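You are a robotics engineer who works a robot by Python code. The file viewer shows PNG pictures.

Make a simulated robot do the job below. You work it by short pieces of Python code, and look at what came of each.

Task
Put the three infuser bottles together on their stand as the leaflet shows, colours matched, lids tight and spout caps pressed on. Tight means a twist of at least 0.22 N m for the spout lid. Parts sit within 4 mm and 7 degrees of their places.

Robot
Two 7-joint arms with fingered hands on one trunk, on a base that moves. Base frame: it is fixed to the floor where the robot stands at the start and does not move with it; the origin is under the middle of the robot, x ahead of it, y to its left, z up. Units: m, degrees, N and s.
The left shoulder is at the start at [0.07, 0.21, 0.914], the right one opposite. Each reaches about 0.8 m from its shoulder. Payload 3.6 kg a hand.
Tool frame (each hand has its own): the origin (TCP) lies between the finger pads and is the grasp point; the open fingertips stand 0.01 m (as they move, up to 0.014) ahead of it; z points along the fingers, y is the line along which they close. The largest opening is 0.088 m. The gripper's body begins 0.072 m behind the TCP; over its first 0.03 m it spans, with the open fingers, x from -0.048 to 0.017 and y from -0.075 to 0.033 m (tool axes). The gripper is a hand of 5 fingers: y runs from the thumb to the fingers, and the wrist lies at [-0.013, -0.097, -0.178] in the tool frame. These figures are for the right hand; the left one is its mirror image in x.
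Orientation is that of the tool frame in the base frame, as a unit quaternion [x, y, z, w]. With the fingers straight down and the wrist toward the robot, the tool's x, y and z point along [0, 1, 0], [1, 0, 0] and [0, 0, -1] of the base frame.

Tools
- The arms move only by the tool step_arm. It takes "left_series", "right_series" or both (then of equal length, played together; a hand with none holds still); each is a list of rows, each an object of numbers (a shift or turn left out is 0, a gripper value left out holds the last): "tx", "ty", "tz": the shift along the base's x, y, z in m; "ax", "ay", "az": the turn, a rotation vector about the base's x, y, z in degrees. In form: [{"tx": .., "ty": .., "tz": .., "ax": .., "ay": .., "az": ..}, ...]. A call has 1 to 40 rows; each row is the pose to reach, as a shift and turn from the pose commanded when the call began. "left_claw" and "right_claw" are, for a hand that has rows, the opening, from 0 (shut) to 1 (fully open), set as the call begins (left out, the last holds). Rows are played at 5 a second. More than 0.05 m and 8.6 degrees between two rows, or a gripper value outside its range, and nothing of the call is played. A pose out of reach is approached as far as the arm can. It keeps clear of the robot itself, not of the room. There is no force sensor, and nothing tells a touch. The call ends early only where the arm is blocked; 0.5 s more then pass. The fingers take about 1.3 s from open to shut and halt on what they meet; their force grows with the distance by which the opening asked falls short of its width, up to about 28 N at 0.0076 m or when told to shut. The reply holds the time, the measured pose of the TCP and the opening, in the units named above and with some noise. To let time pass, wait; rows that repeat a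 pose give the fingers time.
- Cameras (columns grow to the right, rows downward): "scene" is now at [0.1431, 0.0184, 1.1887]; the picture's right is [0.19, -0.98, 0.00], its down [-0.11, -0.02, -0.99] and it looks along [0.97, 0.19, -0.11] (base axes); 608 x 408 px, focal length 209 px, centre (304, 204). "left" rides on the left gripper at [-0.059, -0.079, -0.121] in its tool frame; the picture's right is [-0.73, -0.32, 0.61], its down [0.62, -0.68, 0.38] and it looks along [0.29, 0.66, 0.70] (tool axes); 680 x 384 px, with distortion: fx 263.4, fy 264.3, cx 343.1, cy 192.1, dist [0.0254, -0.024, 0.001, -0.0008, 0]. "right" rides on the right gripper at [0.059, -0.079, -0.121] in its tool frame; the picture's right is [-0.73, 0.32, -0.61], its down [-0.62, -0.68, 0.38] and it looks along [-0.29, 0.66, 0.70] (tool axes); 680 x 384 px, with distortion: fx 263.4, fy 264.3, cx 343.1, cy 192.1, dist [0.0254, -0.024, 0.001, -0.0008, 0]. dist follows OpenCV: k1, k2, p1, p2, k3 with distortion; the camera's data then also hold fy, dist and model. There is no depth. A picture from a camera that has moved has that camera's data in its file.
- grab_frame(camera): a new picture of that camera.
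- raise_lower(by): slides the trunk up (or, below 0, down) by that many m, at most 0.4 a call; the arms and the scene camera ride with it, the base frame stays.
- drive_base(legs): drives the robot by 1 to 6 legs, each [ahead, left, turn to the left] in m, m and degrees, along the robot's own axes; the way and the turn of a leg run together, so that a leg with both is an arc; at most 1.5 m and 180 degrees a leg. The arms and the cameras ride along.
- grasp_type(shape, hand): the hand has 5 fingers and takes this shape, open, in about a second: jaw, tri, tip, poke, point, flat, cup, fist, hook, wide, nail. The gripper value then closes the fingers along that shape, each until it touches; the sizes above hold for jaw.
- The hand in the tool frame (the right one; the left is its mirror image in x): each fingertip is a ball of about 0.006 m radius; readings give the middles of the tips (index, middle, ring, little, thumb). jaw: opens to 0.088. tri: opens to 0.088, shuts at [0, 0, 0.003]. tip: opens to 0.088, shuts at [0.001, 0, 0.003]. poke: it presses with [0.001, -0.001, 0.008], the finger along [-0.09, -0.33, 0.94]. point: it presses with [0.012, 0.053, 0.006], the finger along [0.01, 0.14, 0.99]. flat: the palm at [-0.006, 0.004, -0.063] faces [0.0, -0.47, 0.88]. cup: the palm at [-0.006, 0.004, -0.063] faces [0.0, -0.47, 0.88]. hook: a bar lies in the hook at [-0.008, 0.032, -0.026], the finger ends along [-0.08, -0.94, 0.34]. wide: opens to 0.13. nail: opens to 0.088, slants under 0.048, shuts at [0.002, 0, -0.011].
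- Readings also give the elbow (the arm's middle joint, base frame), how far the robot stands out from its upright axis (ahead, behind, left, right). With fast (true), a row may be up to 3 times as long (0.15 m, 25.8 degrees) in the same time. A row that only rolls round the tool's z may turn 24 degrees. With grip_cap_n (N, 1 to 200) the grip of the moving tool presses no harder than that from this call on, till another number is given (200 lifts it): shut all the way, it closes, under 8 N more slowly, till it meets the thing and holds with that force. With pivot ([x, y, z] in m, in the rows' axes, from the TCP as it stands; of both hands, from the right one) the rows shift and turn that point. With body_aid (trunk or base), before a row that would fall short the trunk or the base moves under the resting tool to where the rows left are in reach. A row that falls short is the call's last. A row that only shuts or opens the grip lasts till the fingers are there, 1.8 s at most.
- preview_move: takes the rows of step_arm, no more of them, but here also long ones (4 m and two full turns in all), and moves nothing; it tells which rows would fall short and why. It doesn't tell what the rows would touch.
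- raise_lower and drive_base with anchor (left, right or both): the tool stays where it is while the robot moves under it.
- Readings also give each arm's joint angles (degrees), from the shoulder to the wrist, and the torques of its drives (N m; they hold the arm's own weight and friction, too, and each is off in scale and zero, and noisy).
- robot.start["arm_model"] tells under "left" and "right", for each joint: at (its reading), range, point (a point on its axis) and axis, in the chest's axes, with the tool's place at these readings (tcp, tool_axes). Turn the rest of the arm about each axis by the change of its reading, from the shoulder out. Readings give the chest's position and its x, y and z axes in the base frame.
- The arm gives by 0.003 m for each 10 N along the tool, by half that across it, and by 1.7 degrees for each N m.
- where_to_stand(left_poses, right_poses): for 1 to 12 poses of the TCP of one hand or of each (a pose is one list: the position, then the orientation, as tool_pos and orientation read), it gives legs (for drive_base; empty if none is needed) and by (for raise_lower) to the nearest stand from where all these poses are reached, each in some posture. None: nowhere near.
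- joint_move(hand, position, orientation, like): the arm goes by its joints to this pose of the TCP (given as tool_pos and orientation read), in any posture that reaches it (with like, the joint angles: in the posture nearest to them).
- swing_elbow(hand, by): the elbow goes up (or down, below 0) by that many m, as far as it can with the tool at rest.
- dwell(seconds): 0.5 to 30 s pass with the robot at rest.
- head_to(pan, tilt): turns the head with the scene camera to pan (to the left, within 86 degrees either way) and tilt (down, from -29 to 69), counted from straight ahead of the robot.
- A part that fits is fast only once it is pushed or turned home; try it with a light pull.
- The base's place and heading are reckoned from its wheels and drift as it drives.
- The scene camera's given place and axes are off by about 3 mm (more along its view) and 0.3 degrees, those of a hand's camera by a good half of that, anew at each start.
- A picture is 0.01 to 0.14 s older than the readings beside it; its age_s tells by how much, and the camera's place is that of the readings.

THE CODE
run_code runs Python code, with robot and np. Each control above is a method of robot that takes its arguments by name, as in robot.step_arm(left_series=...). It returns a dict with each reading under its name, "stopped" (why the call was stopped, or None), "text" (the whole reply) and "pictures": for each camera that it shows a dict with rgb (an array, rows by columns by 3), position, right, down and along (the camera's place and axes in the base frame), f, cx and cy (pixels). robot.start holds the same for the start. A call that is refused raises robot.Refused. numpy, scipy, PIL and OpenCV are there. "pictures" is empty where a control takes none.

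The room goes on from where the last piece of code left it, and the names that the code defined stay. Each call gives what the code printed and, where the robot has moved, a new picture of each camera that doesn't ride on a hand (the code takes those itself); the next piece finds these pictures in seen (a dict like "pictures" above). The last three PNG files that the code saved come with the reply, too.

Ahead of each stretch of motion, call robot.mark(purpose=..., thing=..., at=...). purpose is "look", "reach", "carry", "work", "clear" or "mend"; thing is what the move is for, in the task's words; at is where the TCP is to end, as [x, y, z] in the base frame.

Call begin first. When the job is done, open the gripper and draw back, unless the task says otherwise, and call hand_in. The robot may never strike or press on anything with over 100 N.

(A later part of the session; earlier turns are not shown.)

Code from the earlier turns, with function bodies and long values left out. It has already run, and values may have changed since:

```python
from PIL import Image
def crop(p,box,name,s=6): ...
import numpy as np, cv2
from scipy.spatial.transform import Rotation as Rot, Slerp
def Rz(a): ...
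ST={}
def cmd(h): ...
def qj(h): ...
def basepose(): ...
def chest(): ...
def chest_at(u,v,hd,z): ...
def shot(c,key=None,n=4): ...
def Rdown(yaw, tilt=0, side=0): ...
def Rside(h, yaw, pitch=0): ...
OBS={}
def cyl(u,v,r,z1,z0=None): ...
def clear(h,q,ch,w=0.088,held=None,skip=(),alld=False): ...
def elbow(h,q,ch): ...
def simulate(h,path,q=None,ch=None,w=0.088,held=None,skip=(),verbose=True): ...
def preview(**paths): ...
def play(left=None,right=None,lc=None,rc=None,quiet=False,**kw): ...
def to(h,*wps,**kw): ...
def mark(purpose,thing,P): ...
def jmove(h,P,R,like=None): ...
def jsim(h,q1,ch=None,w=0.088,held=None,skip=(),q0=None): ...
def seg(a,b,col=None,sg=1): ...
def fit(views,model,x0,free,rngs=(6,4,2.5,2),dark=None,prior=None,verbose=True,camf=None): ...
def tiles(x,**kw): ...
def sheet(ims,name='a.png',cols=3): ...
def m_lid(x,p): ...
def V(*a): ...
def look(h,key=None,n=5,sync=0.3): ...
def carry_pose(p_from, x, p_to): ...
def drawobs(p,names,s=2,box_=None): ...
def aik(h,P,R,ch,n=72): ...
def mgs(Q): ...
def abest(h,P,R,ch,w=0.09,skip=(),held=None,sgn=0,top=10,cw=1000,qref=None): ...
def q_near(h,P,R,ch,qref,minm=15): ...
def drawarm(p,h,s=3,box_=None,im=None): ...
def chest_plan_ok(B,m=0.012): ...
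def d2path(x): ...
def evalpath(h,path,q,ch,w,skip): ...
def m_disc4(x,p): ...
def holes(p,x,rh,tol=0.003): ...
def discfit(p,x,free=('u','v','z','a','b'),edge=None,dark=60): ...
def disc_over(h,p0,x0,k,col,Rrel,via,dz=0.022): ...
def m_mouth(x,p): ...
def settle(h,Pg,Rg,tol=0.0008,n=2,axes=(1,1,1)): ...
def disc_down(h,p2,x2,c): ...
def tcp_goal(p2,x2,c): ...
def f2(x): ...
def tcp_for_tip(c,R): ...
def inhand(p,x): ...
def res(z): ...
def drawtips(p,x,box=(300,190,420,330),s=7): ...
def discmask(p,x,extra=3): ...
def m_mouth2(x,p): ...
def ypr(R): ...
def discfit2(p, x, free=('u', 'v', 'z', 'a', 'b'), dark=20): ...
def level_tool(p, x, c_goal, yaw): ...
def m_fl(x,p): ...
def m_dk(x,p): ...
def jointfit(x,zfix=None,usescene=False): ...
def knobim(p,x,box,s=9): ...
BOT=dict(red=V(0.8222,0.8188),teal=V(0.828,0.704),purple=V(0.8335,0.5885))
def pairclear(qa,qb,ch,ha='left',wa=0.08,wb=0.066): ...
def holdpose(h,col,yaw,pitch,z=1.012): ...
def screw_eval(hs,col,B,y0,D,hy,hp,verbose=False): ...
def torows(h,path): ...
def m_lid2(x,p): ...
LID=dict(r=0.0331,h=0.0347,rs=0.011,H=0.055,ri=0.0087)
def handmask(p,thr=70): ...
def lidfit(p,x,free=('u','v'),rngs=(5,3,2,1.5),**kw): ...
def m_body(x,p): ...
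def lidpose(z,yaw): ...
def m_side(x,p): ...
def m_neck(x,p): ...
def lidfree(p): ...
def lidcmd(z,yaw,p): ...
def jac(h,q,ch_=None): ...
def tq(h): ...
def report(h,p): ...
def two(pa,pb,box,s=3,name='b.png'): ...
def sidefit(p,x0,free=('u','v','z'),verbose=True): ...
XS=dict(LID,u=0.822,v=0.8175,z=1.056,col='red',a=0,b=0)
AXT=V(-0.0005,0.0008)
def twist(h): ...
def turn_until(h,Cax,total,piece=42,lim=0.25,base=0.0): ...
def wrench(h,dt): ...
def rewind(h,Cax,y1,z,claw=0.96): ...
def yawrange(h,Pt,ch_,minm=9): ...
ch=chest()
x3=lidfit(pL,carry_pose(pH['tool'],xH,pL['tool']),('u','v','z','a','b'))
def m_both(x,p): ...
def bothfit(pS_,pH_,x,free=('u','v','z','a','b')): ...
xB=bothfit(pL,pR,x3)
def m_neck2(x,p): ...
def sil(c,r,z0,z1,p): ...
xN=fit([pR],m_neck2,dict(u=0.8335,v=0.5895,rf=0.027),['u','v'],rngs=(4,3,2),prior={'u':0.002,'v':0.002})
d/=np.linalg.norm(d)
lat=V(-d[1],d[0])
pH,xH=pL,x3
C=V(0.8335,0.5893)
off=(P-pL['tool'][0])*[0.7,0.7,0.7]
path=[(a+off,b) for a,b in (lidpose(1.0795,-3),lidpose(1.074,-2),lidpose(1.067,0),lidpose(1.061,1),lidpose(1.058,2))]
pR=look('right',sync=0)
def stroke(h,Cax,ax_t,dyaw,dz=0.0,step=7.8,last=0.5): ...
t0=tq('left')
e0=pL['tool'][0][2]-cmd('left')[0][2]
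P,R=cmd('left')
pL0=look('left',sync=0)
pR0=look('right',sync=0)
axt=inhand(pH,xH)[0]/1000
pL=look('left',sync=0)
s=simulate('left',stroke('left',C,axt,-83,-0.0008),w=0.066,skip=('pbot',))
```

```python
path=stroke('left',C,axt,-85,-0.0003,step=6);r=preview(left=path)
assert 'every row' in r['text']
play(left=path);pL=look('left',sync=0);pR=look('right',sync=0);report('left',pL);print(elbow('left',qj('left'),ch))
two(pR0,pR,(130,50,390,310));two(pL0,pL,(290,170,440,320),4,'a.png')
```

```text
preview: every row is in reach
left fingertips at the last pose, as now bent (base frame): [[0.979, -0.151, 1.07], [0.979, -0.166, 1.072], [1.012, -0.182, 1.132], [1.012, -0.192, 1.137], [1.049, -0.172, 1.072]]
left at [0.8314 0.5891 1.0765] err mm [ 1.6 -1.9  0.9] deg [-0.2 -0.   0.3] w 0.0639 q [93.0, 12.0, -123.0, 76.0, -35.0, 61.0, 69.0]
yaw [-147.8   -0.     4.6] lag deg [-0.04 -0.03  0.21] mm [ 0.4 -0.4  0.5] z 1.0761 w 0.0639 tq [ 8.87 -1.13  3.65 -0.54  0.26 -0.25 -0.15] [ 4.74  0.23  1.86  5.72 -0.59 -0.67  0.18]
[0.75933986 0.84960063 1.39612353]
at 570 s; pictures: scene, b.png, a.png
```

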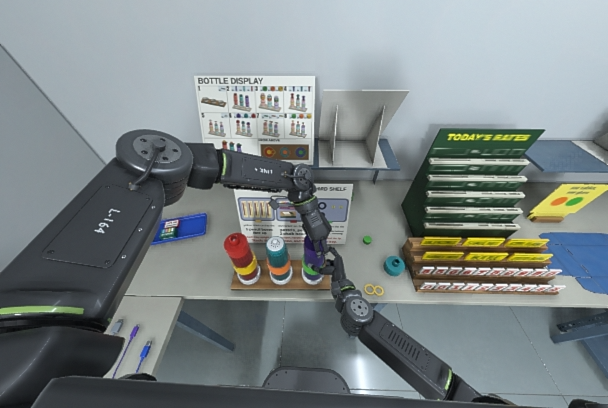

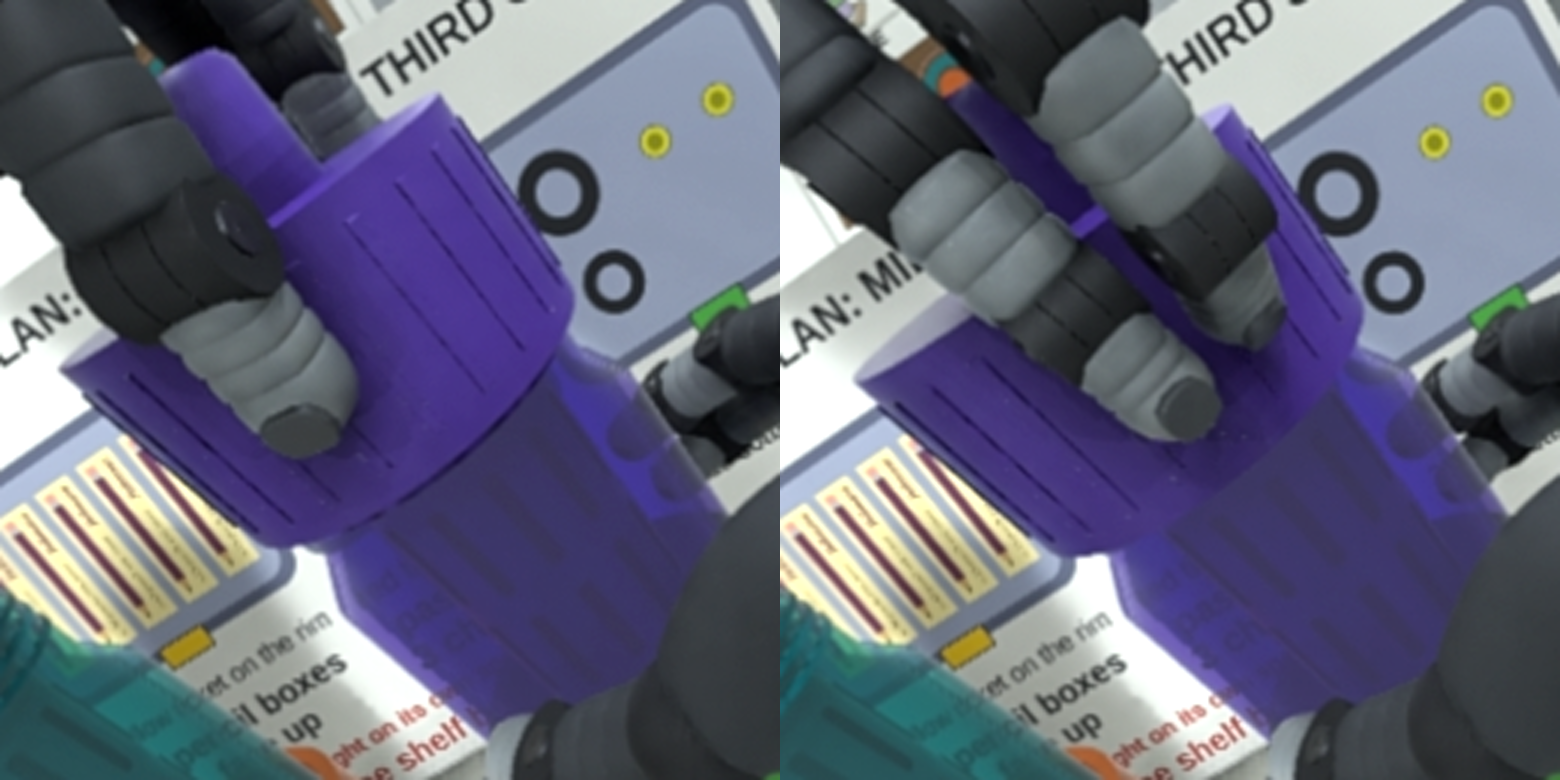

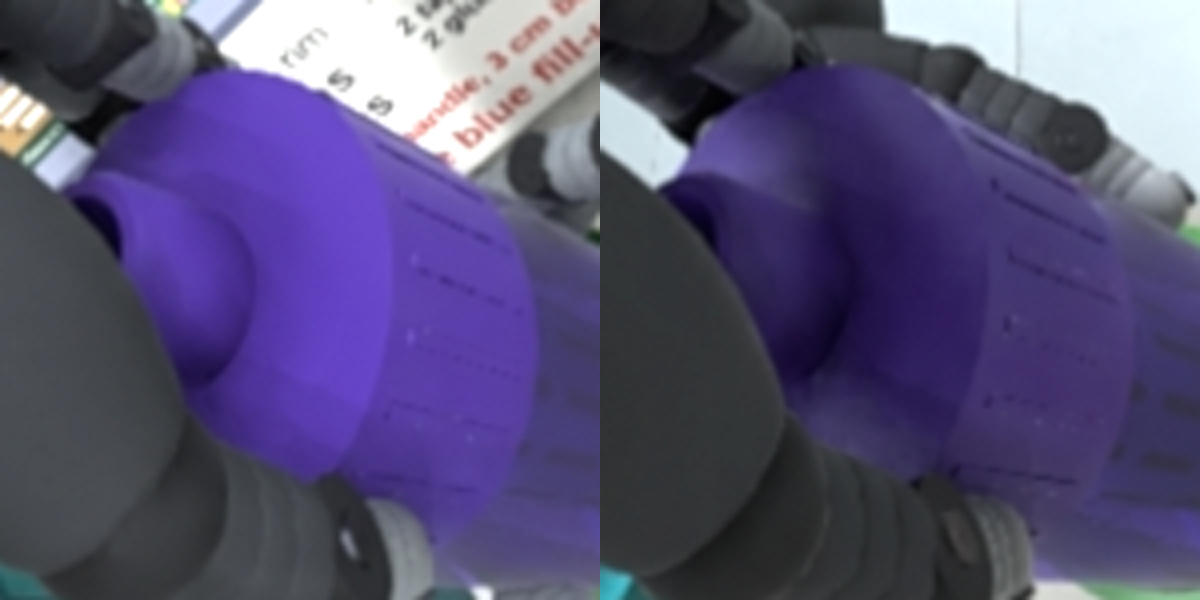

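```python
def rewind(h,Cax,y1,z,claw=0.96,ang=11):
    P,R=cmd(h);y0=ypr(R)[0]
    if h=='left' and y0>90:y0-=360
    if h=='right' and y0<-90:y0+=360
    ax=V(AXT[0]*(1 if h=='left' else -1),AXT[1],0)
    wps=[(V(Cax[0],Cax[1],z)-Rdown(y)@ax,Rdown(y)) for y in np.linspace(y0,y1,7)[1:]]
    path=to(h,*wps,ang=ang);r=robot.preview_move(**{h+'_series':torows(h,path)})
    if 'every row' not in r['text']:print(r['text']);raise Exception('short')
    if ST[h+'_width']<0.075: play(**{h:[(P,R)],h[0]+'c':claw},quiet=True)
    play(**{h:path},fast=True)
def regrip_turn(h,Cax,ang,col,z,cap=15,check=True):
    p=look(h,sync=0);x=lidfit(p,dict(LID,u=Cax[0],v=Cax[1],z=z,col=col),('u','v','z'));ih=inhand(p,x)[0];print(ih)
    assert abs(ih[0])<4.5 and abs(ih[1]-0.8)<4.5
    P,R=cmd(h);path=stroke(h,Cax,AXT*[1 if h=='left' else -1,1],-ang,-0.004*ang/360,step=7.5)
    r=robot.preview_move(**{h+'_series':torows(h,path)})
    if 'every row' not in r['text']:print(r['text']);raise Exception('short')
    play(**{h:[(P,R)],h[0]+'c':0},grip_cap_n=cap,quiet=True)
    if ang>0:play(**{h:path});report(h,look(h,sync=0,n=2))
    return x
rewind('left',C,5,1.0755)
pR1=look('right',sync=0)
x5=regrip_turn('left',C,155,'purple',1.054)
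```

```text
left at [0.8337 0.5879 1.0741] err mm [ 1.  -1.8 -1.4] deg [ 0.1 -0.1 -0.2] w 0.0818 q [97.0, 9.0, -124.0, 112.0, 47.0, -74.0, 124.0]
{'u': 0.8347, 'v': 0.59, 'z': 1.0559} sd [0.0002, 0.0001, 0.0003] n [164] med px 0.23
[ 1.4  1.  20.3]
left at [0.8353 0.5888 1.0738] err mm [ 0.9 -0.5  0. ] deg [-0.3  0.6 -0.1] w 0.0644 q [91.0, 9.0, -121.0, 69.0, -37.0, 70.0, 70.0]
yaw [-150.1    0.6   -0.1] lag deg [-0.25  0.57 -0.1 ] mm [ 0.9  0.2 -0.4] z 1.0734 w 0.0644 tq [12.28 -0.03  5.32 -1.89  0.16 -0.44 -0.14] [ 3.08 -0.05  0.21  5.9  -0.44 -0.88 -0.14]
at 583 s; pictures: scene
```

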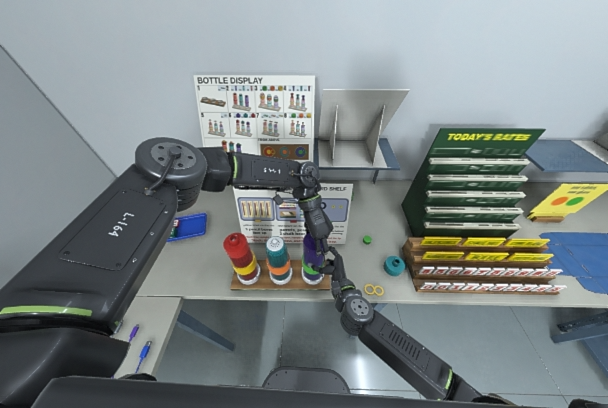

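```python
C=V(0.8342,0.5896)
rewind('left',C,5,1.0755)
pR2=look('right',sync=0);two(pR1,pR2,(130,50,390,310))
x5=regrip_turn('left',C,155,'purple',1.0535)
```

```text
left at [0.8334 0.5878 1.0754] err mm [ 0.  -2.2 -0.1] deg [-0.2 -0.2 -0.3] w 0.0815 q [96.0, 10.0, -123.0, 112.0, 46.0, -75.0, 123.0]
{'u': 0.8343, 'v': 0.5919, 'z': 1.0522} sd [0.0002, 0.0001, 0.0002] n [169] med px 0.28
[ 2.4  0.6 22.3]
left at [0.835  0.589  1.0736] err mm [-0.1 -0.6 -0.2] deg [-0.2  0.5 -0. ] w 0.0598 q [91.0, 9.0, -121.0, 69.0, -36.0, 70.0, 70.0]
yaw [-150.2    0.6    0. ] lag deg [-0.34  0.53 -0.23] mm [-0.6  0.5  0.3] z 1.0741 w 0.0598 tq [11.68 -0.96  5.41 -1.15  0.44 -0.32 -0.17] [ 4.07 -1.11  0.16  5.16 -0.43 -1.01 -0.04]
at 597 s; pictures: scene, b.png
```

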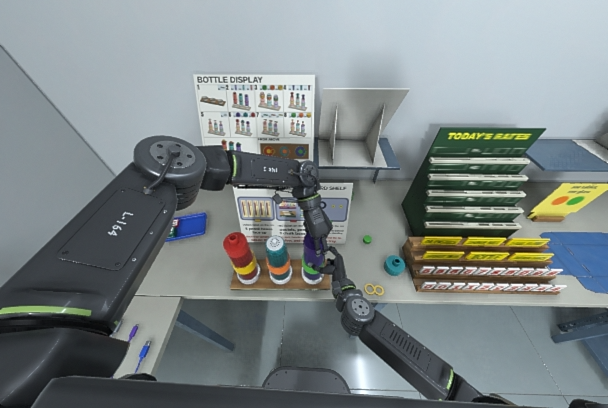

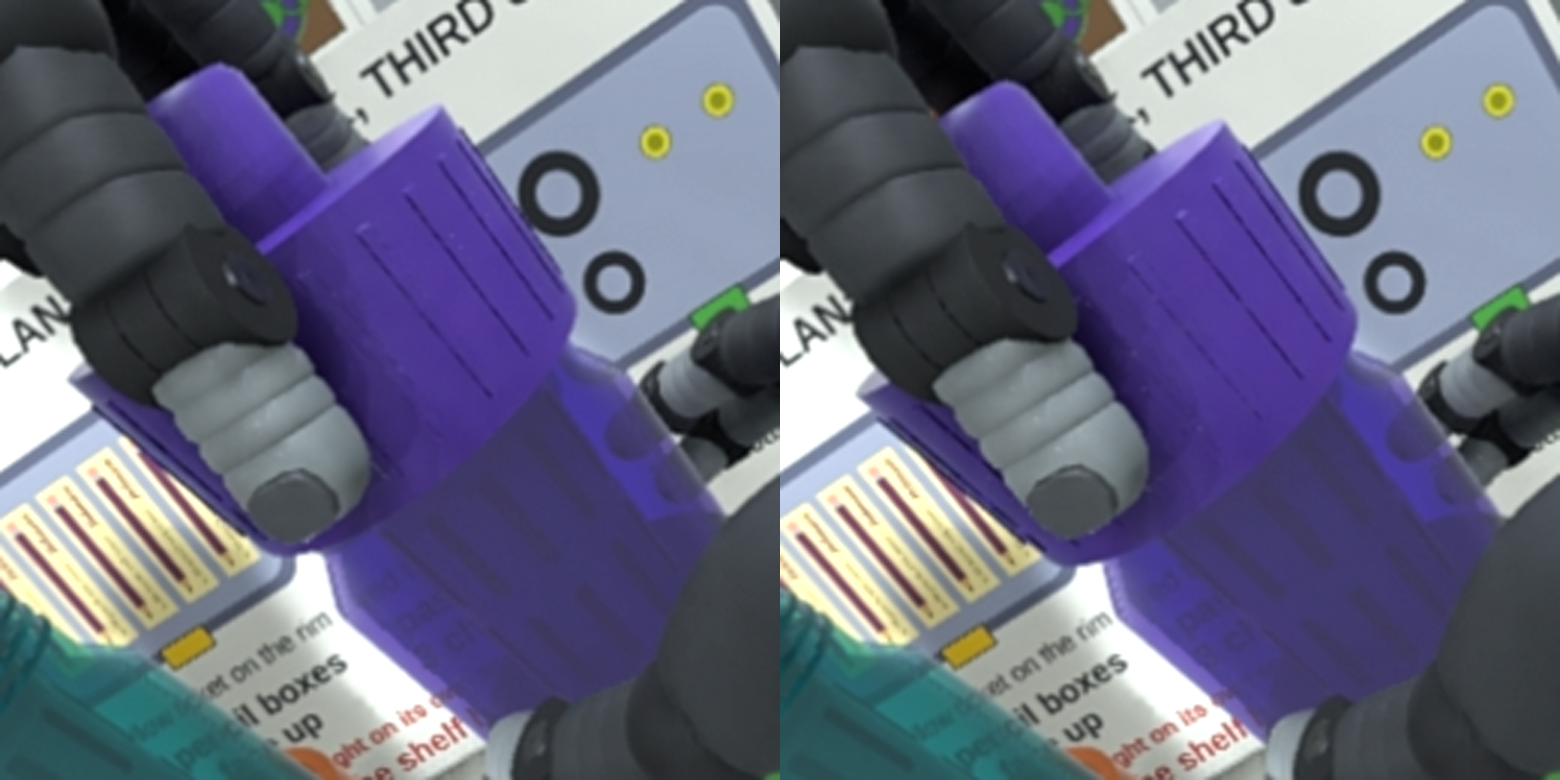

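```python
C=V(0.8342,0.590)
rewind('left',C,5,1.074)
pR3=look('right',sync=0);two(pR2,pR3,(130,50,390,310))
x5=regrip_turn('left',C,155,'purple',1.051)
```

```text
left at [0.8336 0.5896 1.0744] err mm [ 0.3 -0.9  0.4] deg [-0.1  0.1  0.1] w 0.08 q [95.0, 11.0, -122.0, 112.0, 46.0, -75.0, 122.0]
{'u': 0.8358, 'v': 0.5918, 'z': 1.0522} sd [0.0002, 0.0001, 0.0002] n [179] med px 0.27
[ 1.8  1.1 22.4]
left at [0.8354 0.5897 1.0729] err mm [ 0.3 -0.2  0.6] deg [ 0.   0.2 -0. ] w 0.0573 q [91.0, 9.0, -122.0, 70.0, -36.0, 69.0, 69.0]
yaw [-150.1    0.2   -0.1] lag deg [-0.01  0.26 -0.11] mm [-0.1  1.8  0.3] z 1.0726 w 0.0573 tq [10.8  -0.45  4.93 -0.37  0.49 -0.33 -0.14] [ 4.52 -0.44  0.79  5.93 -0.43 -0.91  0.04]
at 609 s; pictures: scene, b.png
```

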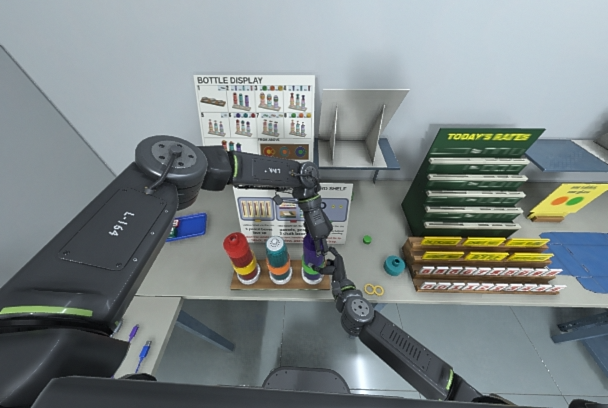

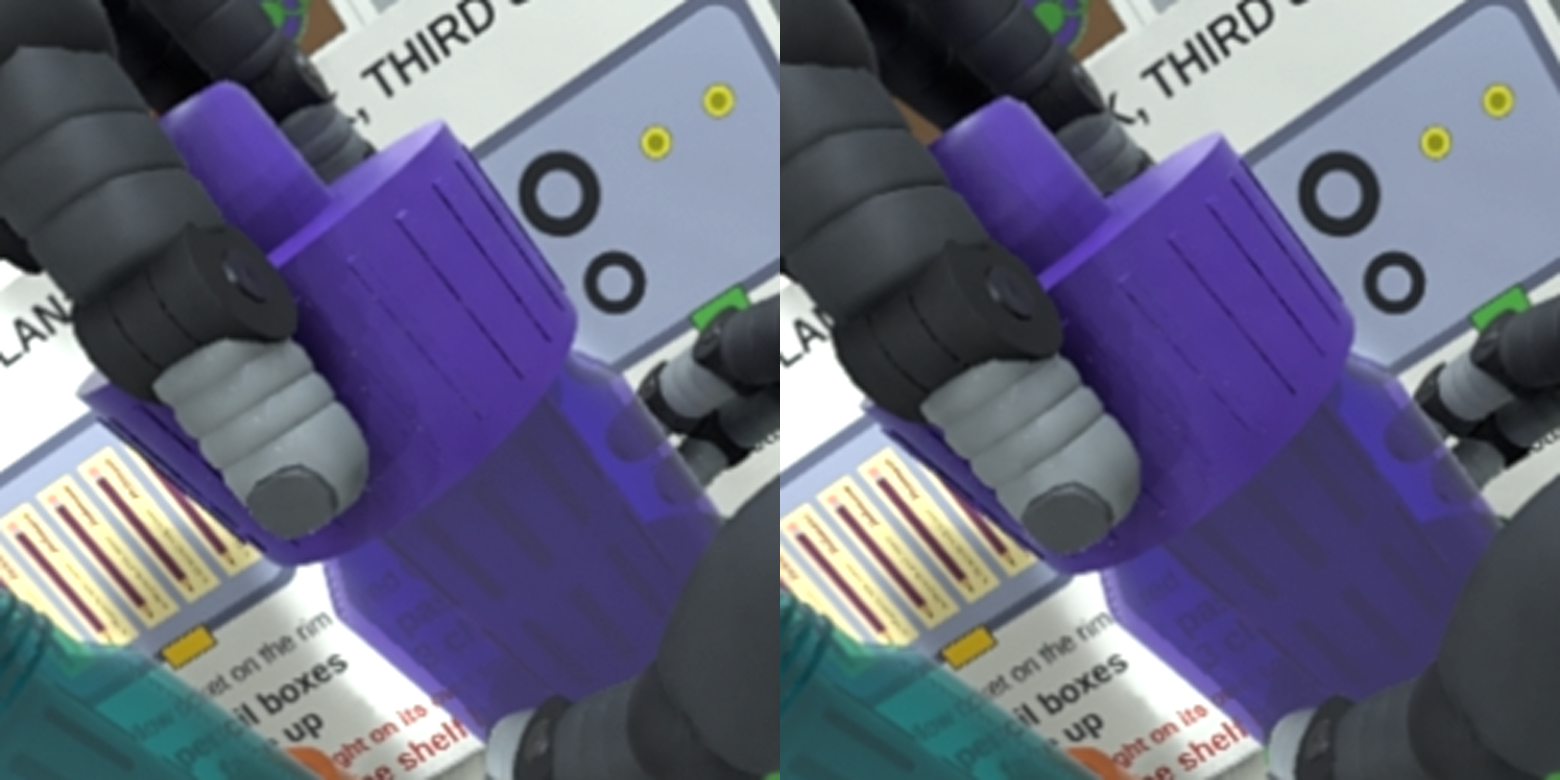

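```python
C=V(0.8345,0.5903)
rewind('left',C,5,1.0725)
pR4=look('right',sync=0);two(pR3,pR4,(130,50,390,310))
x5=regrip_turn('left',C,90,'purple',1.05)
if abs(tq('left')[6])<0.42: print(turn_until('left',C,66,piece=17,lim=0.42))
print(ST['left_fingertips'])
```

```text
left at [0.8348 0.5908 1.072 ] err mm [ 1.1  0.1 -0.5] deg [0.3 0.1 0. ] w 0.0813 q [95.0, 11.0, -122.0, 112.0, 46.0, -75.0, 122.0]
{'u': 0.8358, 'v': 0.5939, 'z': 1.051} sd [0.0002, 0.0001, 0.0003] n [171] med px 0.28
[ 2.3  1.7 22.4]
left at [0.835  0.5897 1.0711] err mm [ 0.1 -1.5 -0.4] deg [-0.4  0.2  0.1] w 0.0691 q [110.0, 12.0, -146.0, 100.0, 7.0, 9.0, 89.0]
yaw [-84.9   0.3  -0.3] lag deg [-0.33  0.27  0.1 ] mm [-0.5 -0.6 -1.9] z 1.0696 w 0.0691 tq [10.13  0.4   4.69 -1.51  0.15  0.19 -0.02] [ 4.17 -1.1   0.32  5.34 -0.34 -0.78 -0.03]
17 k7 0.79 yaw [-101.5    0.4    0. ] lag deg [-0.36  0.04  0.5 ] mm [-0.6 -1.5 -0.8] z 1.0705 w 0.0677 tq [10.8  -0.49  4.93 -1.2   0.23  0.08 -0.13] [ 3.46 -1.43  0.58  5.55 -0.51 -0.98 -0.06]
34 k7 0.80 yaw [-118.5    0.4   -0.1] lag deg [-0.33  0.28  0.51] mm [-0.7 -0.4 -1.4] z 1.0698 w 0.0678 tq [10.64 -1.19  5.4  -0.97  0.28  0.08 -0.41] [ 3.85 -0.99  0.17  6.03 -0.56 -1.32 -0.1 ]
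51 k7 0.80 yaw [-135.     0.3    0. ] lag deg [-0.26  0.2   0.96] mm [1.3 0.3 0.1] z 1.0711 w 0.0679 tq [10.75 -1.76  6.34 -0.49  0.58 -0.16 -0.53] [ 4.45 -1.9  -0.87  6.18 -0.52 -1.71 -0.2 ]
(51, True)
[[-0.0069, 0.0356, 0.0053], [0.0081, 0.0348, 0.0036], [0.0203, -0.0028, -0.0541], [0.0309, -0.005, -0.0589], [-0.0014, -0.0359, 0.0036]]
at 623 s; pictures: scene, b.png
```

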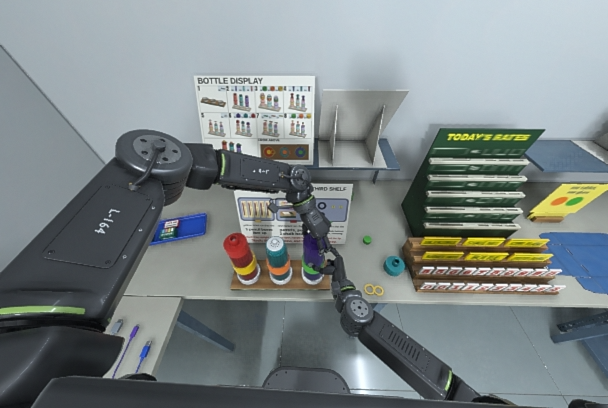

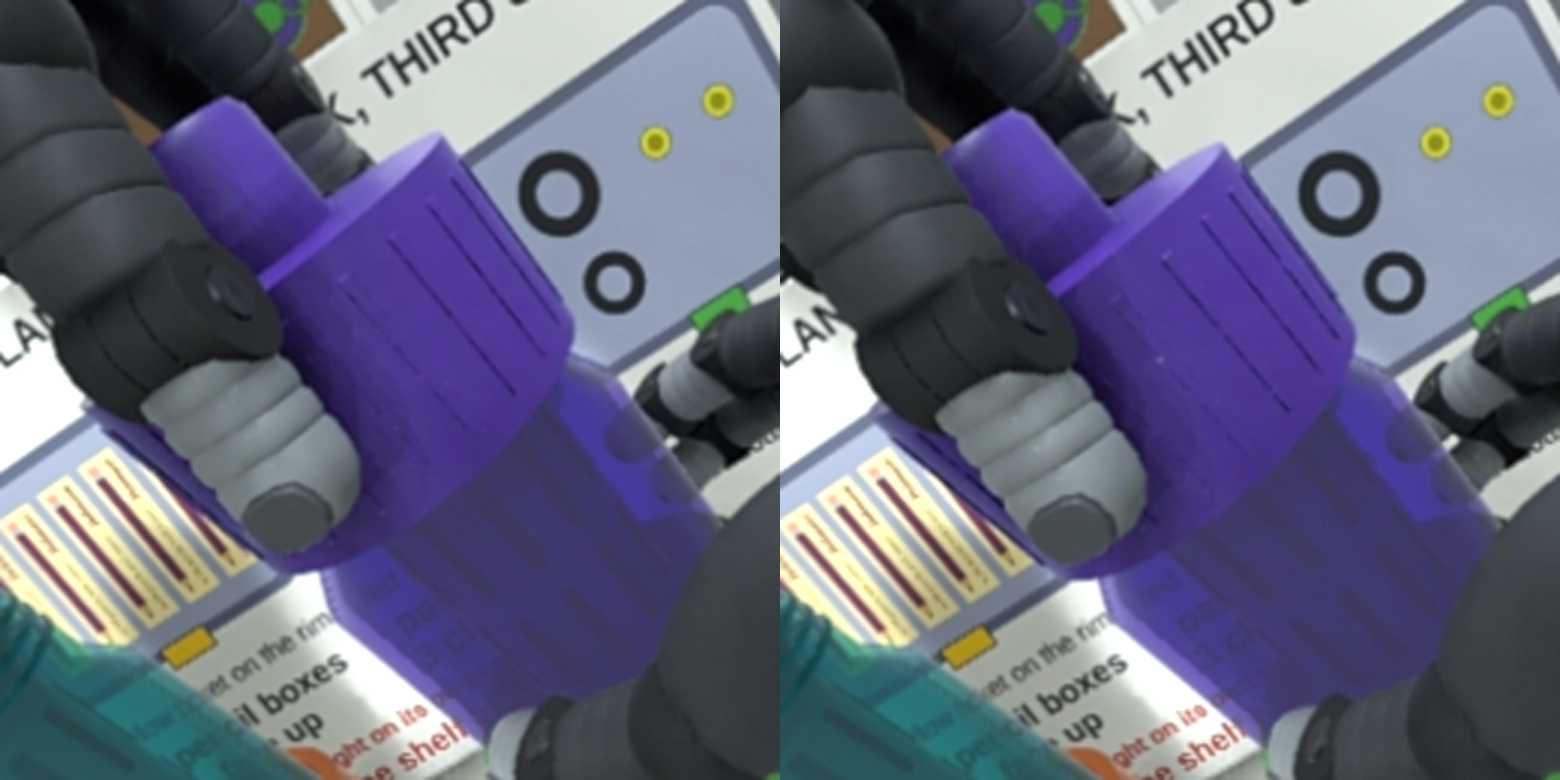

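```python
P,R=cmd('left');mark('clear','purple spout lid',P+[0,0,0.06]);Pr,Rr=cmd('right')
play(left=[(P,R)],lc=1.0,quiet=True);print(tq('left'),tq('right'))
play(right=[(Pr,Rr)],rc=0.95,quiet=True)
pRr=look('right',sync=0);xs=sidefit(pRr,dict(XS,u=0.835,v=0.59,z=1.049,col='purple'),('u','v','z'))
OBS['pbot']=('c',V(0.8345,0.589),0.0335,0.86,1.084);OBS['pspout']=('c',V(0.8345,0.589),0.012,1.08,1.104)
pS=shot('scene',n=8);xt=fit([pS],m_lid,dict(LID,u=0.8756,v=0.284,z=0.85,col='teal'),['u','v'],rngs=(4,3,2))
drawobs(pS,['digits','digits2','rates3'],4,(340,200,480,320))
Bn=tuple(basepose())
for h,B_,ys in (('right',(*Bn,1.39),range(-30,91,15)),('right',(*Bn,1.3),range(-30,91,15)),('left',(0.40,0.42,0,1.36),range(-75,31,15)),('left',(0.42,0.48,-10,1.33),range(-75,31,15))):
    print(h,np.round(B_,2))
    for y in ys:print('   ',y,abest(h,V(xt['u'],xt['v'],0.8727),Rdown(y),chest_at(*B_),w=0.088,skip=('tlid',),sgn=-1,top=5))
```

```text
[11.22 -0.06  4.63 -1.02  0.34  0.18 -0.03] [ 3.36  0.74  1.63  4.35 -0.32 -0.23 -0.04]
{'u': 0.8342, 'v': 0.5889, 'z': 1.0481} sd [0.0001, 0.0001, 0.0001] n [113] med px 0.20
{'u': 0.8771, 'v': 0.2853} sd [0.0005, 0.0005] n [67] med px 0.11
right [ 0.38  0.6  -0.28  1.39]
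    -30 (np.float64(-0.0), 4, (-0.0, 'digits', 'curl'), [77, -18, 143, 84, 0, -28, -118])
    -15 (np.float64(3.0), 5, (0.003, 'digits', 'curl'), [68, -23, 127, 84, -12, -41, -105])
    0 (np.float64(9.0), 10, (0.009, 'digits', 'curl'), [70, -18, 130, 82, -19, -50, -117])
    15 (np.float64(17.0), 28, (0.017, 'digits', 'curl'), [5, 16, 6, 79, 34, -53, -31])
    30 (np.float64(18.0), 35, (0.018, 'digits', 'palm'), [9, 33, -15, 73, 58, -46, -38])
    45 (np.float64(15.0), 40, (0.015, 'digits2', 'thumb'), [21, 43, -38, 66, 84, -41, -57])
    60 (np.float64(8.0), 11, (0.008, 'digits2', 'thumb'), [69, 0, 133, 57, -61, -70, -143])
    75 (np.float64(3.0), 9, (0.003, 'digits2', 'thumb'), [68, 5, 136, 46, -76, -72, -146])
    90 (np.float64(1.0), 4, (0.001, 'digits2', 'thumb'), [63, 8, 131, 32, -81, -77, -146])
right [ 0.38  0.6  -0.28  1.3 ]
    -30 (np.float64(-1.0), 10, (-0.001, 'digits', 'curl'), [5, 2, 10, 101, -11, -71, 21])
    -15 (np.float64(2.0), 14, (0.002, 'digits', 'curl'), [2, 23, -4, 101, 9, -67, 24])
    0 (np.float64(8.0), 14, (0.008, 'digits', 'curl'), [3, 14, 8, 100, 18, -67, -6])
    15 (np.float64(16.0), 38, (0.016, 'digits', 'curl'), [15, 55, -36, 96, 45, -43, 15])
    30 (np.float64(18.0), 40, (0.018, 'digits', 'palm'), [18, 56, -38, 91, 65, -41, -13])
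    45 (np.float64(15.0), 36, (0.015, 'digits2', 'thumb'), [23, 56, -41, 85, 82, -45, -40])
    60 (np.float64(7.6), 8, (0.008, 'digits2', 'thumb'), [86, -3, 136, 78, -70, -73, -148])
    75 (np.float64(3.0), 7, (0.003, 'digits2', 'thumb'), [86, 1, 139, 70, -84, -74, -153])
    90 (np.float64(1.0), 4, (0.001, 'digits2', 'thumb'), [86, 5, 143, 61, -98, -76, -157])
left [0.4  0.42 0.   1.36]
    -75 (np.float64(1.0), 28, (0.001, 'digits2', 'fing'), [51, 0, -89, 54, 73, -34, -25])
    -60 (np.float64(5.0), 30, (0.005, 'digits', 'fing'), [50, 2, -90, 61, 48, -34, 9])
    -45 (np.float64(12.0), 30, (0.012, 'digits', 'fing'), [48, 2, -90, 65, 29, -40, 38])
    -30 (np.float64(21.0), 28, (0.021, 'digits', 'fing'), [47, 0, -91, 66, 18, -49, 58])
    -15 (np.float64(23.6), 24, (0.024, 'CHEST', 'upper'), [51, -4, -99, 64, 17, -57, 80])
    0 (np.float64(17.0), 17, (0.023, 'CHEST', 'upper'), [57, -10, -110, 59, 25, -64, 99])
    15 (np.float64(10.8), 11, (0.016, 'CHEST', 'upper'), [57, -17, -112, 51, 31, -70, 110])
    30 (np.float64(-0.0), 4, (-0.0, 'CHEST', 'upper'), [51, -23, -102, 38, 25, -77, 113])
left [  0.42   0.48 -10.     1.33]
    -75 (np.float64(1.0), 30, (0.001, 'digits', 'fing'), [70, 4, -117, 68, 67, -21, 18])
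    -60 (np.float64(4.0), 30, (0.004, 'digits', 'fing'), [70, 4, -117, 73, 41, -29, 55])
    -45 (np.float64(11.0), 22, (0.011, 'digits', 'fing'), [74, -1, -125, 75, 33, -38, 84])
    -30 (np.float64(20.0), 27, (0.02, 'digits', 'fing'), [67, -1, -116, 74, 29, -52, 90])
    -15 (np.float64(21.0), 21, (0.032, 'digits', 'fing'), [71, -7, -122, 71, 35, -60, 106])
    0 (np.float64(14.4), 14, (0.04, 'CHEST', 'upper'), [71, -13, -125, 66, 43, -67, 117])
    15 (np.float64(9.2), 9, (0.033, 'CHEST', 'upper'), [70, -18, -127, 58, 52, -72, 125])
    30 (np.float64(1.7), 2, (0.022, 'CHEST', 'upper'), [65, -22, -121, 46, 54, -79, 128])
at 636 s; pictures: scene
```

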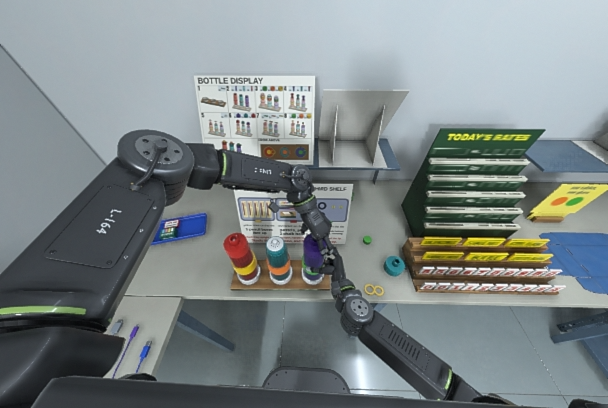

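```python
OBS['tlid']=cyl(xt['u'],xt['v'],0.034,0.905,0.85)
for u in (0.30,0.33,0.36):
    for v in (0.64,0.67,0.70):
      for hd in (0,):
        B_=(u,v,hd,1.39);ch_=chest_at(*B_);r=yawrange('right',V(*BOT['teal'],1.073),ch_)
        hs=[]
        for hy in (-30,-35,-40):
            P,R=holdpose('left','teal',hy,18,1.005);b=abest('left',P,R,ch_,w=0.08,skip=('tbot','tsl'),sgn=1,top=8,cw=2000);hs.append((int(b[0]),b[1],b[2][0]))
        print(B_,np.round(r),hs)
```

```text
(0.3, 0.64, 0, 1.39) [-33. 129.] [(24, 29, 0.012), (18, 37, 0.009), (16, 33, 0.008)]
(0.3, 0.67, 0, 1.39) [-39. 129.] [(24, 24, 0.012), (18, 33, 0.009), (16, 35, 0.008)]
(0.3, 0.7, 0, 1.39) [-45. 132.] [(22, 22, 0.012), (18, 28, 0.009), (14, 36, 0.007)]
(0.33, 0.64, 0, 1.39) [-33. 138.] [(24, 28, 0.012), (18, 37, 0.009), (16, 35, 0.008)]
(0.33, 0.67, 0, 1.39) [-36. 138.] [(18, 19, 0.012), (18, 28, 0.009), (14, 37, 0.007)]
(0.33, 0.7, 0, 1.39) [-42. 141.] [(13, 14, 0.012), (18, 23, 0.009), (14, 32, 0.007)]
(0.36, 0.64, 0, 1.39) [-27. 147.] [(18, 19, 0.012), (18, 29, 0.009), (16, 37, 0.008)]
(0.36, 0.67, 0, 1.39) [-33. 150.] [(13, 13, 0.011), (18, 19, 0.009), (14, 33, 0.007)]
(0.36, 0.7, 0, 1.39) [-54. 153.] [(8, 8, 0.012), (17, 17, 0.009), (14, 23, 0.007)]
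at 636 s; pictures: none, as the robot has not moved
```

```python
ch=chest();print(yawrange('right',V(*BOT['teal'],1.073),ch))
for hy in (-28,-32,-36):
    P,R=holdpose('left','teal',hy,18,1.005);print(hy,abest('left',P,R,ch,w=0.08,skip=('tbot','tsl'),sgn=1,top=8,cw=2000))
for yw in (-10,0,35,70,105,145,152):
    Q=aik('right',V(*BOT['teal'],1.075),Rdown(yw),ch,n=144);Q=Q[(Q[:,5]<0)&(Q[:,0]>30)&(Q[:,0]<125)]
    print(yw,[(Q[i].round().astype(int).tolist(),clear('right',Q[i],ch,0.08,skip=('tbot',))[:2]) for i in [np.abs(Q[:,0]-t).argmin() for t in (80,100)]] if len(Q) else None)
Pt=V(xt['u'],xt['v'],0.8727)
Q=aik('right',Pt,Rdown(25),ch,n=72);Q=Q[(Q[:,5]<0)&(Q[:,2]<20)&(Q[:,0]>0)&(Q[:,1]<90)]
for q in Q[np.argsort(Q[:,0])][::2]:print(q.round(),clear('right',q,ch,0.088,skip=('tlid',)),elbow('right',q,ch).round(2))
```

```text
(np.float64(-9.0), np.float64(150.0))
-28 (np.float64(18.8), 19, (0.013, 'CHEST', 'fore'), [-5, 26, -50, 107, 115, 62, -11])
-32 (np.float64(22.0), 28, (0.011, 'rbot', 'fing'), [-9, 25, -44, 108, 114, 53, -14])
-36 (np.float64(18.0), 37, (0.009, 'rbot', 'fing'), [-13, 24, -38, 109, 114, 44, -16])
-10 [([91, -6, -117, 95, 54, -80, 123], (0.04, 'pbot')), ([100, -12, -126, 95, 62, -71, 129], (0.04, 'pbot'))]
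0 [([86, -1, -112, 98, 45, -80, 111], (0.042, 'pbot')), ([100, -9, -126, 98, 56, -67, 123], (0.042, 'pbot'))]
35 [([80, 11, -106, 103, 39, -60, 75], (0.053, 'rbot')), ([99, 2, -126, 103, 43, -45, 95], (0.053, 'rbot'))]
70 [([81, 15, -105, 97, 65, -39, 22], (0.03, 'rbot')), ([101, 5, -129, 97, 67, -18, 41], (0.03, 'rbot'))]
105 [([81, 11, -103, 81, 110, -45, -47], (0.026, 'rbot')), ([100, 1, -133, 81, 159, -28, -75], (0.026, 'rbot'))]
145 [([80, -2, -103, 57, 127, -74, -96], (0.04, 'rbot')), ([94, -10, -133, 57, 163, -64, -110], (0.04, 'rbot'))]
152 [([80, -5, -104, 52, 128, -79, -103], (0.04, 'rbot')), ([93, -13, -134, 52, 163, -70, -116], (0.04, 'rbot'))]
[  6.  21.   2.  75.  44. -53. -42.] (0.019, 'digits', 'palm') [0.51 0.28 1.11]
[  7.  18.   6.  75.  42. -55. -44.] (0.019, 'digits', 'palm') [0.51 0.29 1.11]
[  7.  15.  10.  75.  40. -57. -47.] (0.019, 'digits', 'palm') [0.52 0.3  1.11]
[  8.  12.  14.  75.  37. -59. -50.] (0.019, 'digits', 'palm') [0.52 0.32 1.1 ]
[  8.   9.  17.  75.  35. -61. -53.] (0.019, 'digits', 'palm') [0.52 0.33 1.1 ]
[ 10.  38. -24.  75.  56. -38. -25.] (0.019, 'digits', 'palm') [0.52 0.21 1.16]
[ 14.  43. -35.  75.  60. -33. -20.] (0.019, 'digits', 'curl') [0.53 0.19 1.17]
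[ 20.  48. -47.  75.  63. -28. -14.] (0.019, 'digits', 'curl') [0.55 0.17 1.19]
[ 27.  51. -61.  75.  64. -22.  -7.] (0.018, 'digits', 'curl') [0.56 0.16 1.21]
[ 36.  54. -76.  75.  65. -17.   1.] (0.018, 'digits', 'curl') [0.58 0.16 1.23]
[ 46.  54. -92.  75.  61. -11.  13.] (0.018, 'digits', 'curl') [0.6  0.16 1.25]
[  56.   53. -108.   75.   43.   -6.   39.] (0.018, 'digits', 'curl') [0.62 0.16 1.27]
[  65.   51. -123.   75.  -20.   -4.  110.] (0.018, 'digits', 'curl') [0.64 0.17 1.29]
[  72.   47. -136.   75.  -56.   -9.  154.] (0.019, 'digits', 'curl') [0.66 0.18 1.3 ]
at 636 s; pictures: none, as the robot has not moved
```

```python
Rt=Rdown(25);P,R=cmd('left');Pr,Rr=cmd('right')
pathR=to('right',(Pr-Rr[:,2]*0.055,Rr),(V(0.80,0.47,1.02),Rside('right',62,28)),(Pt+[-0.005,0.02,0.10],Rt),rnd=1.0,step=0.035,ang=7.5)
sR=simulate('right',pathR,w=0.088,skip=('psl',));print([q.round().tolist() for q in sR['qs'][::2]]);preview(right=pathR)
pathL=to('left',(P+[0,0,0.055],Rz(6)@R),(V(0.83,0.66,1.16),Rdown(-115)),rnd=0.6,step=0.03)
sL=simulate('left',pathL,w=0.088)
Ppre,Rp=V(0.776,0.741,1.122),Rside('left',-36,18)
Q=aik('left',Ppre,Rp,ch);Q=Q[Q[:,5]>0];sc=[min(mgs(q[None])[0],1000*clear('left',q,ch,0.08)[0]) for q in Q];qL1=Q[np.argmax(sc)];print(qL1.round(),max(sc));jsim('left',qL1,w=0.088,q0=sL['q'])
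```

```text
right n 16 ikerr 0.0090 jmargin (0, 3, 13) clear [(0.012, 'pbot', 'tip', 0), (0.038, 'CHEST', 'fore', 0), (0.057, 'tlid', 'tip', 15), (0.068, 'pspout', 'fing', 0)] q [93.0, 54.0, -147.0, 96.0, 164.0, 11.0, -64.0]
[[-3.0, 29.0, -49.0, 108.0, 123.0, 32.0, -22.0], [-5.0, 43.0, -47.0, 116.0, 131.0, 32.0, -24.0], [1.0, 55.0, -50.0, 118.0, 144.0, 29.0, -31.0], [14.0, 63.0, -60.0, 115.0, 154.0, 25.0, -43.0], [37.0, 68.0, -83.0, 112.0, 162.0, 21.0, -52.0], [71.0, 66.0, -119.0, 108.0, 161.0, 19.0, -50.0], [90.0, 59.0, -141.0, 103.0, 161.0, 16.0, -51.0], [94.0, 54.0, -147.0, 98.0, 164.0, 12.0, -62.0]]
preview: right hand would fall short: row 15, 16 (row 15: joint 3, 5 at its end (1 is at the shoulder); short by 0.007 m and 4.0 degrees; another posture of the arm reaches the last pose; with body_aid the robot looks for a place from which the rows are in reach)
right fingertips at the last pose, as now bent (base frame): [[0.893, -0.407, 0.969], [0.888, -0.422, 0.969], [0.832, -0.417, 1.019], [0.828, -0.426, 1.024], [0.799, -0.384, 0.97]]
left n 6 ikerr 0.0000 jmargin (18, 3, 5) clear [(0.009, 'pbot', 'tip', 0), (0.011, 'pspout', 'curl', 0), (0.048, 'tbot', 'thumb', 0), (0.091, 'CHEST', 'upper', 0)] q [110.0, 30.0, -129.0, 98.0, -31.0, 48.0, 96.0]
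[-24.  33. -31. 139. 129.  52. -35.] 13.0
jsim dev 0.254 zmin 1.122 [(0.013, 'CHEST', 'wrist', np.float64(1.0)), (0.023, 'rspout', 'fing', np.float64(1.0)), (0.024, 'rbot', 'tip', np.float64(1.0)), (0.046, 'tbot', 'tip', np.float64(1.0))]
at 638 s; pictures: scene
```

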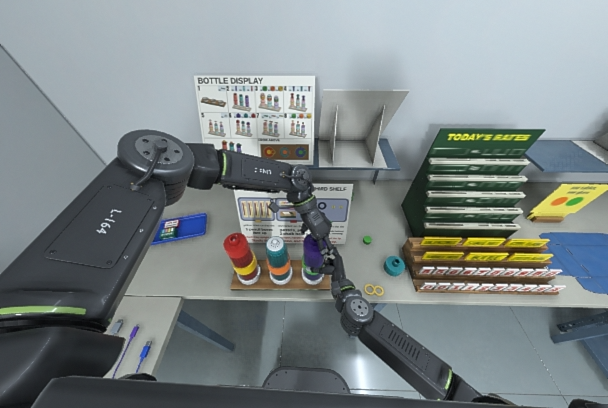

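```python
pathR=to('right',(Pr-Rr[:,2]*0.055,Rr),(V(0.795,0.48,1.035),Rside('right',62,24)),rnd=0.6,step=0.03,ang=7.5)
sR=simulate('right',pathR,w=0.088,skip=('psl',))
PtH=Pt+[-0.005,0.015,0.105]
qR1=q_near('right',PtH,Rt,ch,np.array([15,50,-40,95,62,-40,-15]));print(qR1);qR1=np.array(qR1[0] if isinstance(qR1,tuple) else qR1);jsim('right',qR1,w=0.088,q0=sR['q'])
for Ppre,Rp in ((V(0.80,0.725,1.145),Rside('left',-36,22)),(V(0.79,0.735,1.135),Rside('left',-45,25))):
  Q=aik('left',Ppre,Rp,ch);Q=Q[Q[:,5]>0];sc=[min(mgs(q[None])[0],1000*clear('left',q,ch,0.08)[0]) for q in Q];qL1=Q[np.argmax(sc)];print(qL1.round(),max(sc))
  for Pe,Re in ((V(0.83,0.66,1.16),Rdown(-115)),(V(0.86,0.70,1.16),Rdown(-60)),(V(0.86,0.72,1.16),Rdown(-60,25,-25)),(V(0.86,0.72,1.17),Rdown(-95,20,-40))):
    pathL=to('left',(P+[0,0,0.055],Rz(6)@R),(Pe,Re),rnd=0.6,step=0.03)
    sL=simulate('left',pathL,w=0.088);jsim('left',qL1,w=0.088,q0=sL['q'])
  pathL=to('left',(P+[0,0,0.055],Rz(6)@R),(V(0.85,0.68,1.17),Rot.from_matrix([R,Rp]).mean().as_matrix()),(Ppre,Rp),rnd=0.6,step=0.03)
  sL=simulate('left',pathL,w=0.088);print(ypr(Rp),[q.round().tolist() for q in sL['qs'][::3]])
```

```text
right n 5 ikerr 0.0000 jmargin (29, 5, 4) clear [(0.011, 'pbot', 'tip', 0), (0.037, 'CHEST', 'fore', 0), (0.068, 'pspout', 'fing', 0), (0.077, 'tsl', 'tip', 0)] q [-6.0, 51.0, -45.0, 120.0, 135.0, 30.0, -23.0]
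[ 17.39860861  57.44560924 -38.77288048  97.75899941  54.27308231 -41.58747264   3.03331546]
jsim dev 0.029 zmin 0.978 [(0.065, 'pbot', 'tip', np.float64(0.38)), (0.066, 'tlid', 'tip', np.float64(1.0)), (0.082, 'digits', 'tip', np.float64(1.0)), (0.083, 'digits2', 'tip', np.float64(1.0))]
[-19.  24. -28. 141. 142.  57. -56.] 13.188560827231868
left n 6 ikerr 0.0000 jmargin (18, 3, 5) clear [(0.009, 'pbot', 'tip', 0), (0.011, 'pspout', 'curl', 0), (0.048, 'tbot', 'thumb', 0), (0.091, 'CHEST', 'upper', 0)] q [110.0, 30.0, -129.0, 98.0, -31.0, 48.0, 96.0]
jsim dev 0.281 zmin 1.145 [(0.013, 'CHEST', 'fore', np.float64(0.96)), (0.04, 'rbot', 'curl', np.float64(1.0)), (0.04, 'rspout', 'fing', np.float64(1.0)), (0.048, 'tbot', 'tip', np.float64(1.0))]
left n 13 ikerr 0.0018 jmargin (0, 3, 11) clear [(0.009, 'pbot', 'tip', 0), (0.012, 'pspout', 'curl', 0), (0.041, 'tbot', 'tip', 4), (0.078, 'rspout', 'tip', 12)] q [125.0, 34.0, -147.0, 114.0, -66.0, 12.0, 172.0]
jsim dev 0.372 zmin 1.129 [(0.012, 'CHEST', 'fore', np.float64(0.96)), (0.022, 'pspout', 'tip', np.float64(0.08)), (0.037, 'pbot', 'tip', np.float64(0.08)), (0.04, 'rbot', 'curl', np.float64(1.0))]
left n 15 ikerr 0.0000 jmargin (22, 3, 0) clear [(0.009, 'pbot', 'tip', 0), (0.012, 'pspout', 'curl', 0), (0.03, 'tbot', 'tip', 5), (0.058, 'rbot', 'tip', 13)] q [96.0, 59.0, -123.0, 105.0, -5.0, 24.0, 107.0]
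jsim dev 0.240 zmin 1.145 [(0.014, 'CHEST', 'fore', np.float64(1.0)), (0.04, 'rbot', 'curl', np.float64(1.0)), (0.04, 'rspout', 'fing', np.float64(1.0)), (0.044, 'tbot', 'tip', np.float64(0.04))]
left n 12 ikerr 0.0000 jmargin (2, 6, 11) clear [(0.009, 'pbot', 'tip', 0), (0.011, 'pspout', 'curl', 0), (0.038, 'tbot', 'tip', 4), (0.064, 'rspout', 'tip', 11)] q [94.0, 33.0, -127.0, 65.0, -3.0, 79.0, 108.0]
jsim dev 0.211 zmin 1.145 [(-0.011, 'tbot', 'wrist', np.float64(0.38)), (0.013, 'CHEST', 'fore', np.float64(0.96)), (0.026, 'rspout', 'fore', np.float64(0.29)), (0.031, 'pbot', 'wrist', np.float64(0.38))]
left n 29 ikerr 0.0829 jmargin (0, 3, 22) clear [(-0.005, 'HEAD', 'upper', 28), (0.009, 'pbot', 'tip', 0), (0.012, 'pspout', 'curl', 0), (0.021, 'CHEST', 'upper', 27)] q [130.0, -23.0, -147.0, 144.0, -126.0, 81.0, 77.0]
[ 54.  -0. -68.] [[96.0, 13.0, -125.0, 78.0, -32.0, 57.0, 81.0], [104.0, 13.0, -125.0, 82.0, -34.0, 61.0, 83.0], [109.0, 8.0, -128.0, 84.0, -42.0, 66.0, 77.0], [114.0, 4.0, -132.0, 90.0, -50.0, 68.0, 71.0], [120.0, 1.0, -135.0, 98.0, -61.0, 68.0, 67.0], [124.0, -1.0, -137.0, 108.0, -75.0, 67.0, 67.0], [125.0, -5.0, -140.0, 120.0, -95.0, 68.0, 74.0], [123.0, -10.0, -146.0, 130.0, -115.0, 74.0, 83.0], [123.0, -9.0, -147.0, 137.0, -125.0, 81.0, 77.0], [130.0, -23.0, -147.0, 144.0, -125.0, 81.0, 79.0]]
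[-11.  47. -36. 142. 148.  59. -41.] 11.741149166049354
left n 6 ikerr 0.0000 jmargin (18, 3, 5) clear [(0.009, 'pbot', 'tip', 0), (0.011, 'pspout', 'curl', 0), (0.048, 'tbot', 'thumb', 0), (0.091, 'CHEST', 'upper', 0)] q [110.0, 30.0, -129.0, 98.0, -31.0, 48.0, 96.0]
jsim dev 0.231 zmin 1.135 [(0.029, 'rspout', 'fing', np.float64(1.0)), (0.031, 'rbot', 'curl', np.float64(1.0)), (0.043, 'tbot', 'tip', np.float64(1.0)), (0.044, 'CHEST', 'wrist', np.float64(1.0))]
left n 13 ikerr 0.0018 jmargin (0, 3, 11) clear [(0.009, 'pbot', 'tip', 0), (0.012, 'pspout', 'curl', 0), (0.041, 'tbot', 'tip', 4), (0.078, 'rspout', 'tip', 12)] q [125.0, 34.0, -147.0, 114.0, -66.0, 12.0, 172.0]
jsim dev 0.318 zmin 1.133 [(0.022, 'pspout', 'tip', np.float64(0.08)), (0.029, 'rspout', 'fing', np.float64(1.0)), (0.031, 'rbot', 'curl', np.float64(1.0)), (0.04, 'pbot', 'tip', np.float64(0.08))]
left n 15 ikerr 0.0000 jmargin (22, 3, 0) clear [(0.009, 'pbot', 'tip', 0), (0.012, 'pspout', 'curl', 0), (0.03, 'tbot', 'tip', 5), (0.058, 'rbot', 'tip', 13)] q [96.0, 59.0, -123.0, 105.0, -5.0, 24.0, 107.0]
jsim dev 0.184 zmin 1.135 [(0.029, 'rspout', 'fing', np.float64(1.0)), (0.031, 'rbot', 'curl', np.float64(1.0)), (0.043, 'tbot', 'tip', np.float64(1.0)), (0.044, 'CHEST', 'wrist', np.float64(1.0))]
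left n 12 ikerr 0.0000 jmargin (2, 6, 11) clear [(0.009, 'pbot', 'tip', 0), (0.011, 'pspout', 'curl', 0), (0.038, 'tbot', 'tip', 4), (0.064, 'rspout', 'tip', 11)] q [94.0, 33.0, -127.0, 65.0, -3.0, 79.0, 108.0]
jsim dev 0.153 zmin 1.135 [(-0.011, 'tbot', 'wrist', np.float64(0.38)), (0.003, 'rspout', 'fore', np.float64(0.33)), (0.004, 'rbot', 'wrist', np.float64(0.33)), (0.044, 'CHEST', 'wrist', np.float64(1.0))]
left n 30 ikerr 0.0740 jmargin (0, 3, 22) clear [(0.009, 'pbot', 'tip', 0), (0.012, 'pspout', 'curl', 0), (0.031, 'tbot', 'tip', 20), (0.039, 'rspout', 'fing', 26)] q [113.0, 31.0, -147.0, 144.0, -164.0, 81.0, 26.0]
[ 45.   0. -65.] [[96.0, 13.0, -125.0, 78.0, -32.0, 57.0, 81.0], [104.0, 13.0, -125.0, 82.0, -34.0, 60.0, 83.0], [109.0, 9.0, -128.0, 85.0, -42.0, 66.0, 76.0], [114.0, 5.0, -131.0, 91.0, -51.0, 67.0, 69.0], [120.0, 3.0, -134.0, 99.0, -62.0, 66.0, 65.0], [124.0, 2.0, -136.0, 110.0, -77.0, 65.0, 64.0], [125.0, -0.0, -139.0, 122.0, -97.0, 66.0, 71.0], [123.0, -3.0, -145.0, 133.0, -120.0, 73.0, 79.0], [120.0, 3.0, -147.0, 139.0, -136.0, 81.0, 69.0], [112.0, 31.0, -147.0, 144.0, -164.0, 81.0, 33.0]]
at 638 s; pictures: none, as the robot has not moved
```

```python
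pathL=to('left',(P+[0,0,0.055],Rz(6)@R),(V(0.86,0.72,1.16),Rdown(-62,25,-25)),rnd=0.6,step=0.03,ang=7.5)
pathR=to('right',(Pr-Rr[:,2]*0.055,Rr),(V(0.795,0.48,1.035),Rside('right',62,24)),rnd=0.6,n=9)
preview(left=pathL,right=pathR+[pathR[-1]]*(len(pathL)-9))
play(left=pathL,right=pathR)
mark('reach','teal spout lid',Pt)
jsim('right',qR1,w=0.088)
jmove('right',PtH,Rt,like=qR1)
p=look('right');xl=lidfit(p,dict(LID,u=Pt[0],v=Pt[1],z=0.85,col='teal'),rngs=(8,4,2,1.5))
sheet(tiles(xl,size=450));Image.fromarray(p['rgb']).resize((1360,768),Image.BICUBIC).save('b.png')
```

```text
preview: every row is in reach
left fingertips at the last pose, as now bent (base frame): [[1.113, -0.137, 1.18], [1.126, -0.141, 1.173], [1.166, -0.079, 1.187], [1.176, -0.079, 1.187], [1.128, -0.048, 1.14]]
right fingertips at the last pose, as now bent (base frame): [[0.931, -0.264, 1.041], [0.925, -0.266, 1.027], [0.86, -0.23, 1.035], [0.852, -0.232, 1.028], [0.897, -0.174, 1.034]]
left at [0.8605 0.719  1.1603] err mm [ 0.5 -1.   0.3] deg [0.1 0.  0.2] w 0.0811 q [96.0, 59.0, -122.0, 104.0, -7.0, 26.0, 108.0]
right at [0.7954 0.4792 1.0358] err mm [ 0.4 -0.8  0.8] deg [-0.2  0.1  0.2] w 0.0789 q [-6.0, 51.0, -46.0, 120.0, 135.0, 30.0, -22.0]
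jsim dev 0.029 zmin 0.979 [(0.065, 'pbot', 'tip', np.float64(0.38)), (0.067, 'tlid', 'tip', np.float64(1.0)), (0.082, 'digits', 'tip', np.float64(1.0)), (0.084, 'digits2', 'tip', np.float64(1.0))]
right at [0.8722 0.2999 0.9776] q [17.0, 58.0, -39.0, 98.0, 54.0, -42.0, 3.0]
{'u': 0.8769, 'v': 0.287} sd [0.0, 0.0001] n [306] med px 0.12
at 648 s; pictures: scene, a.png, b.png
```

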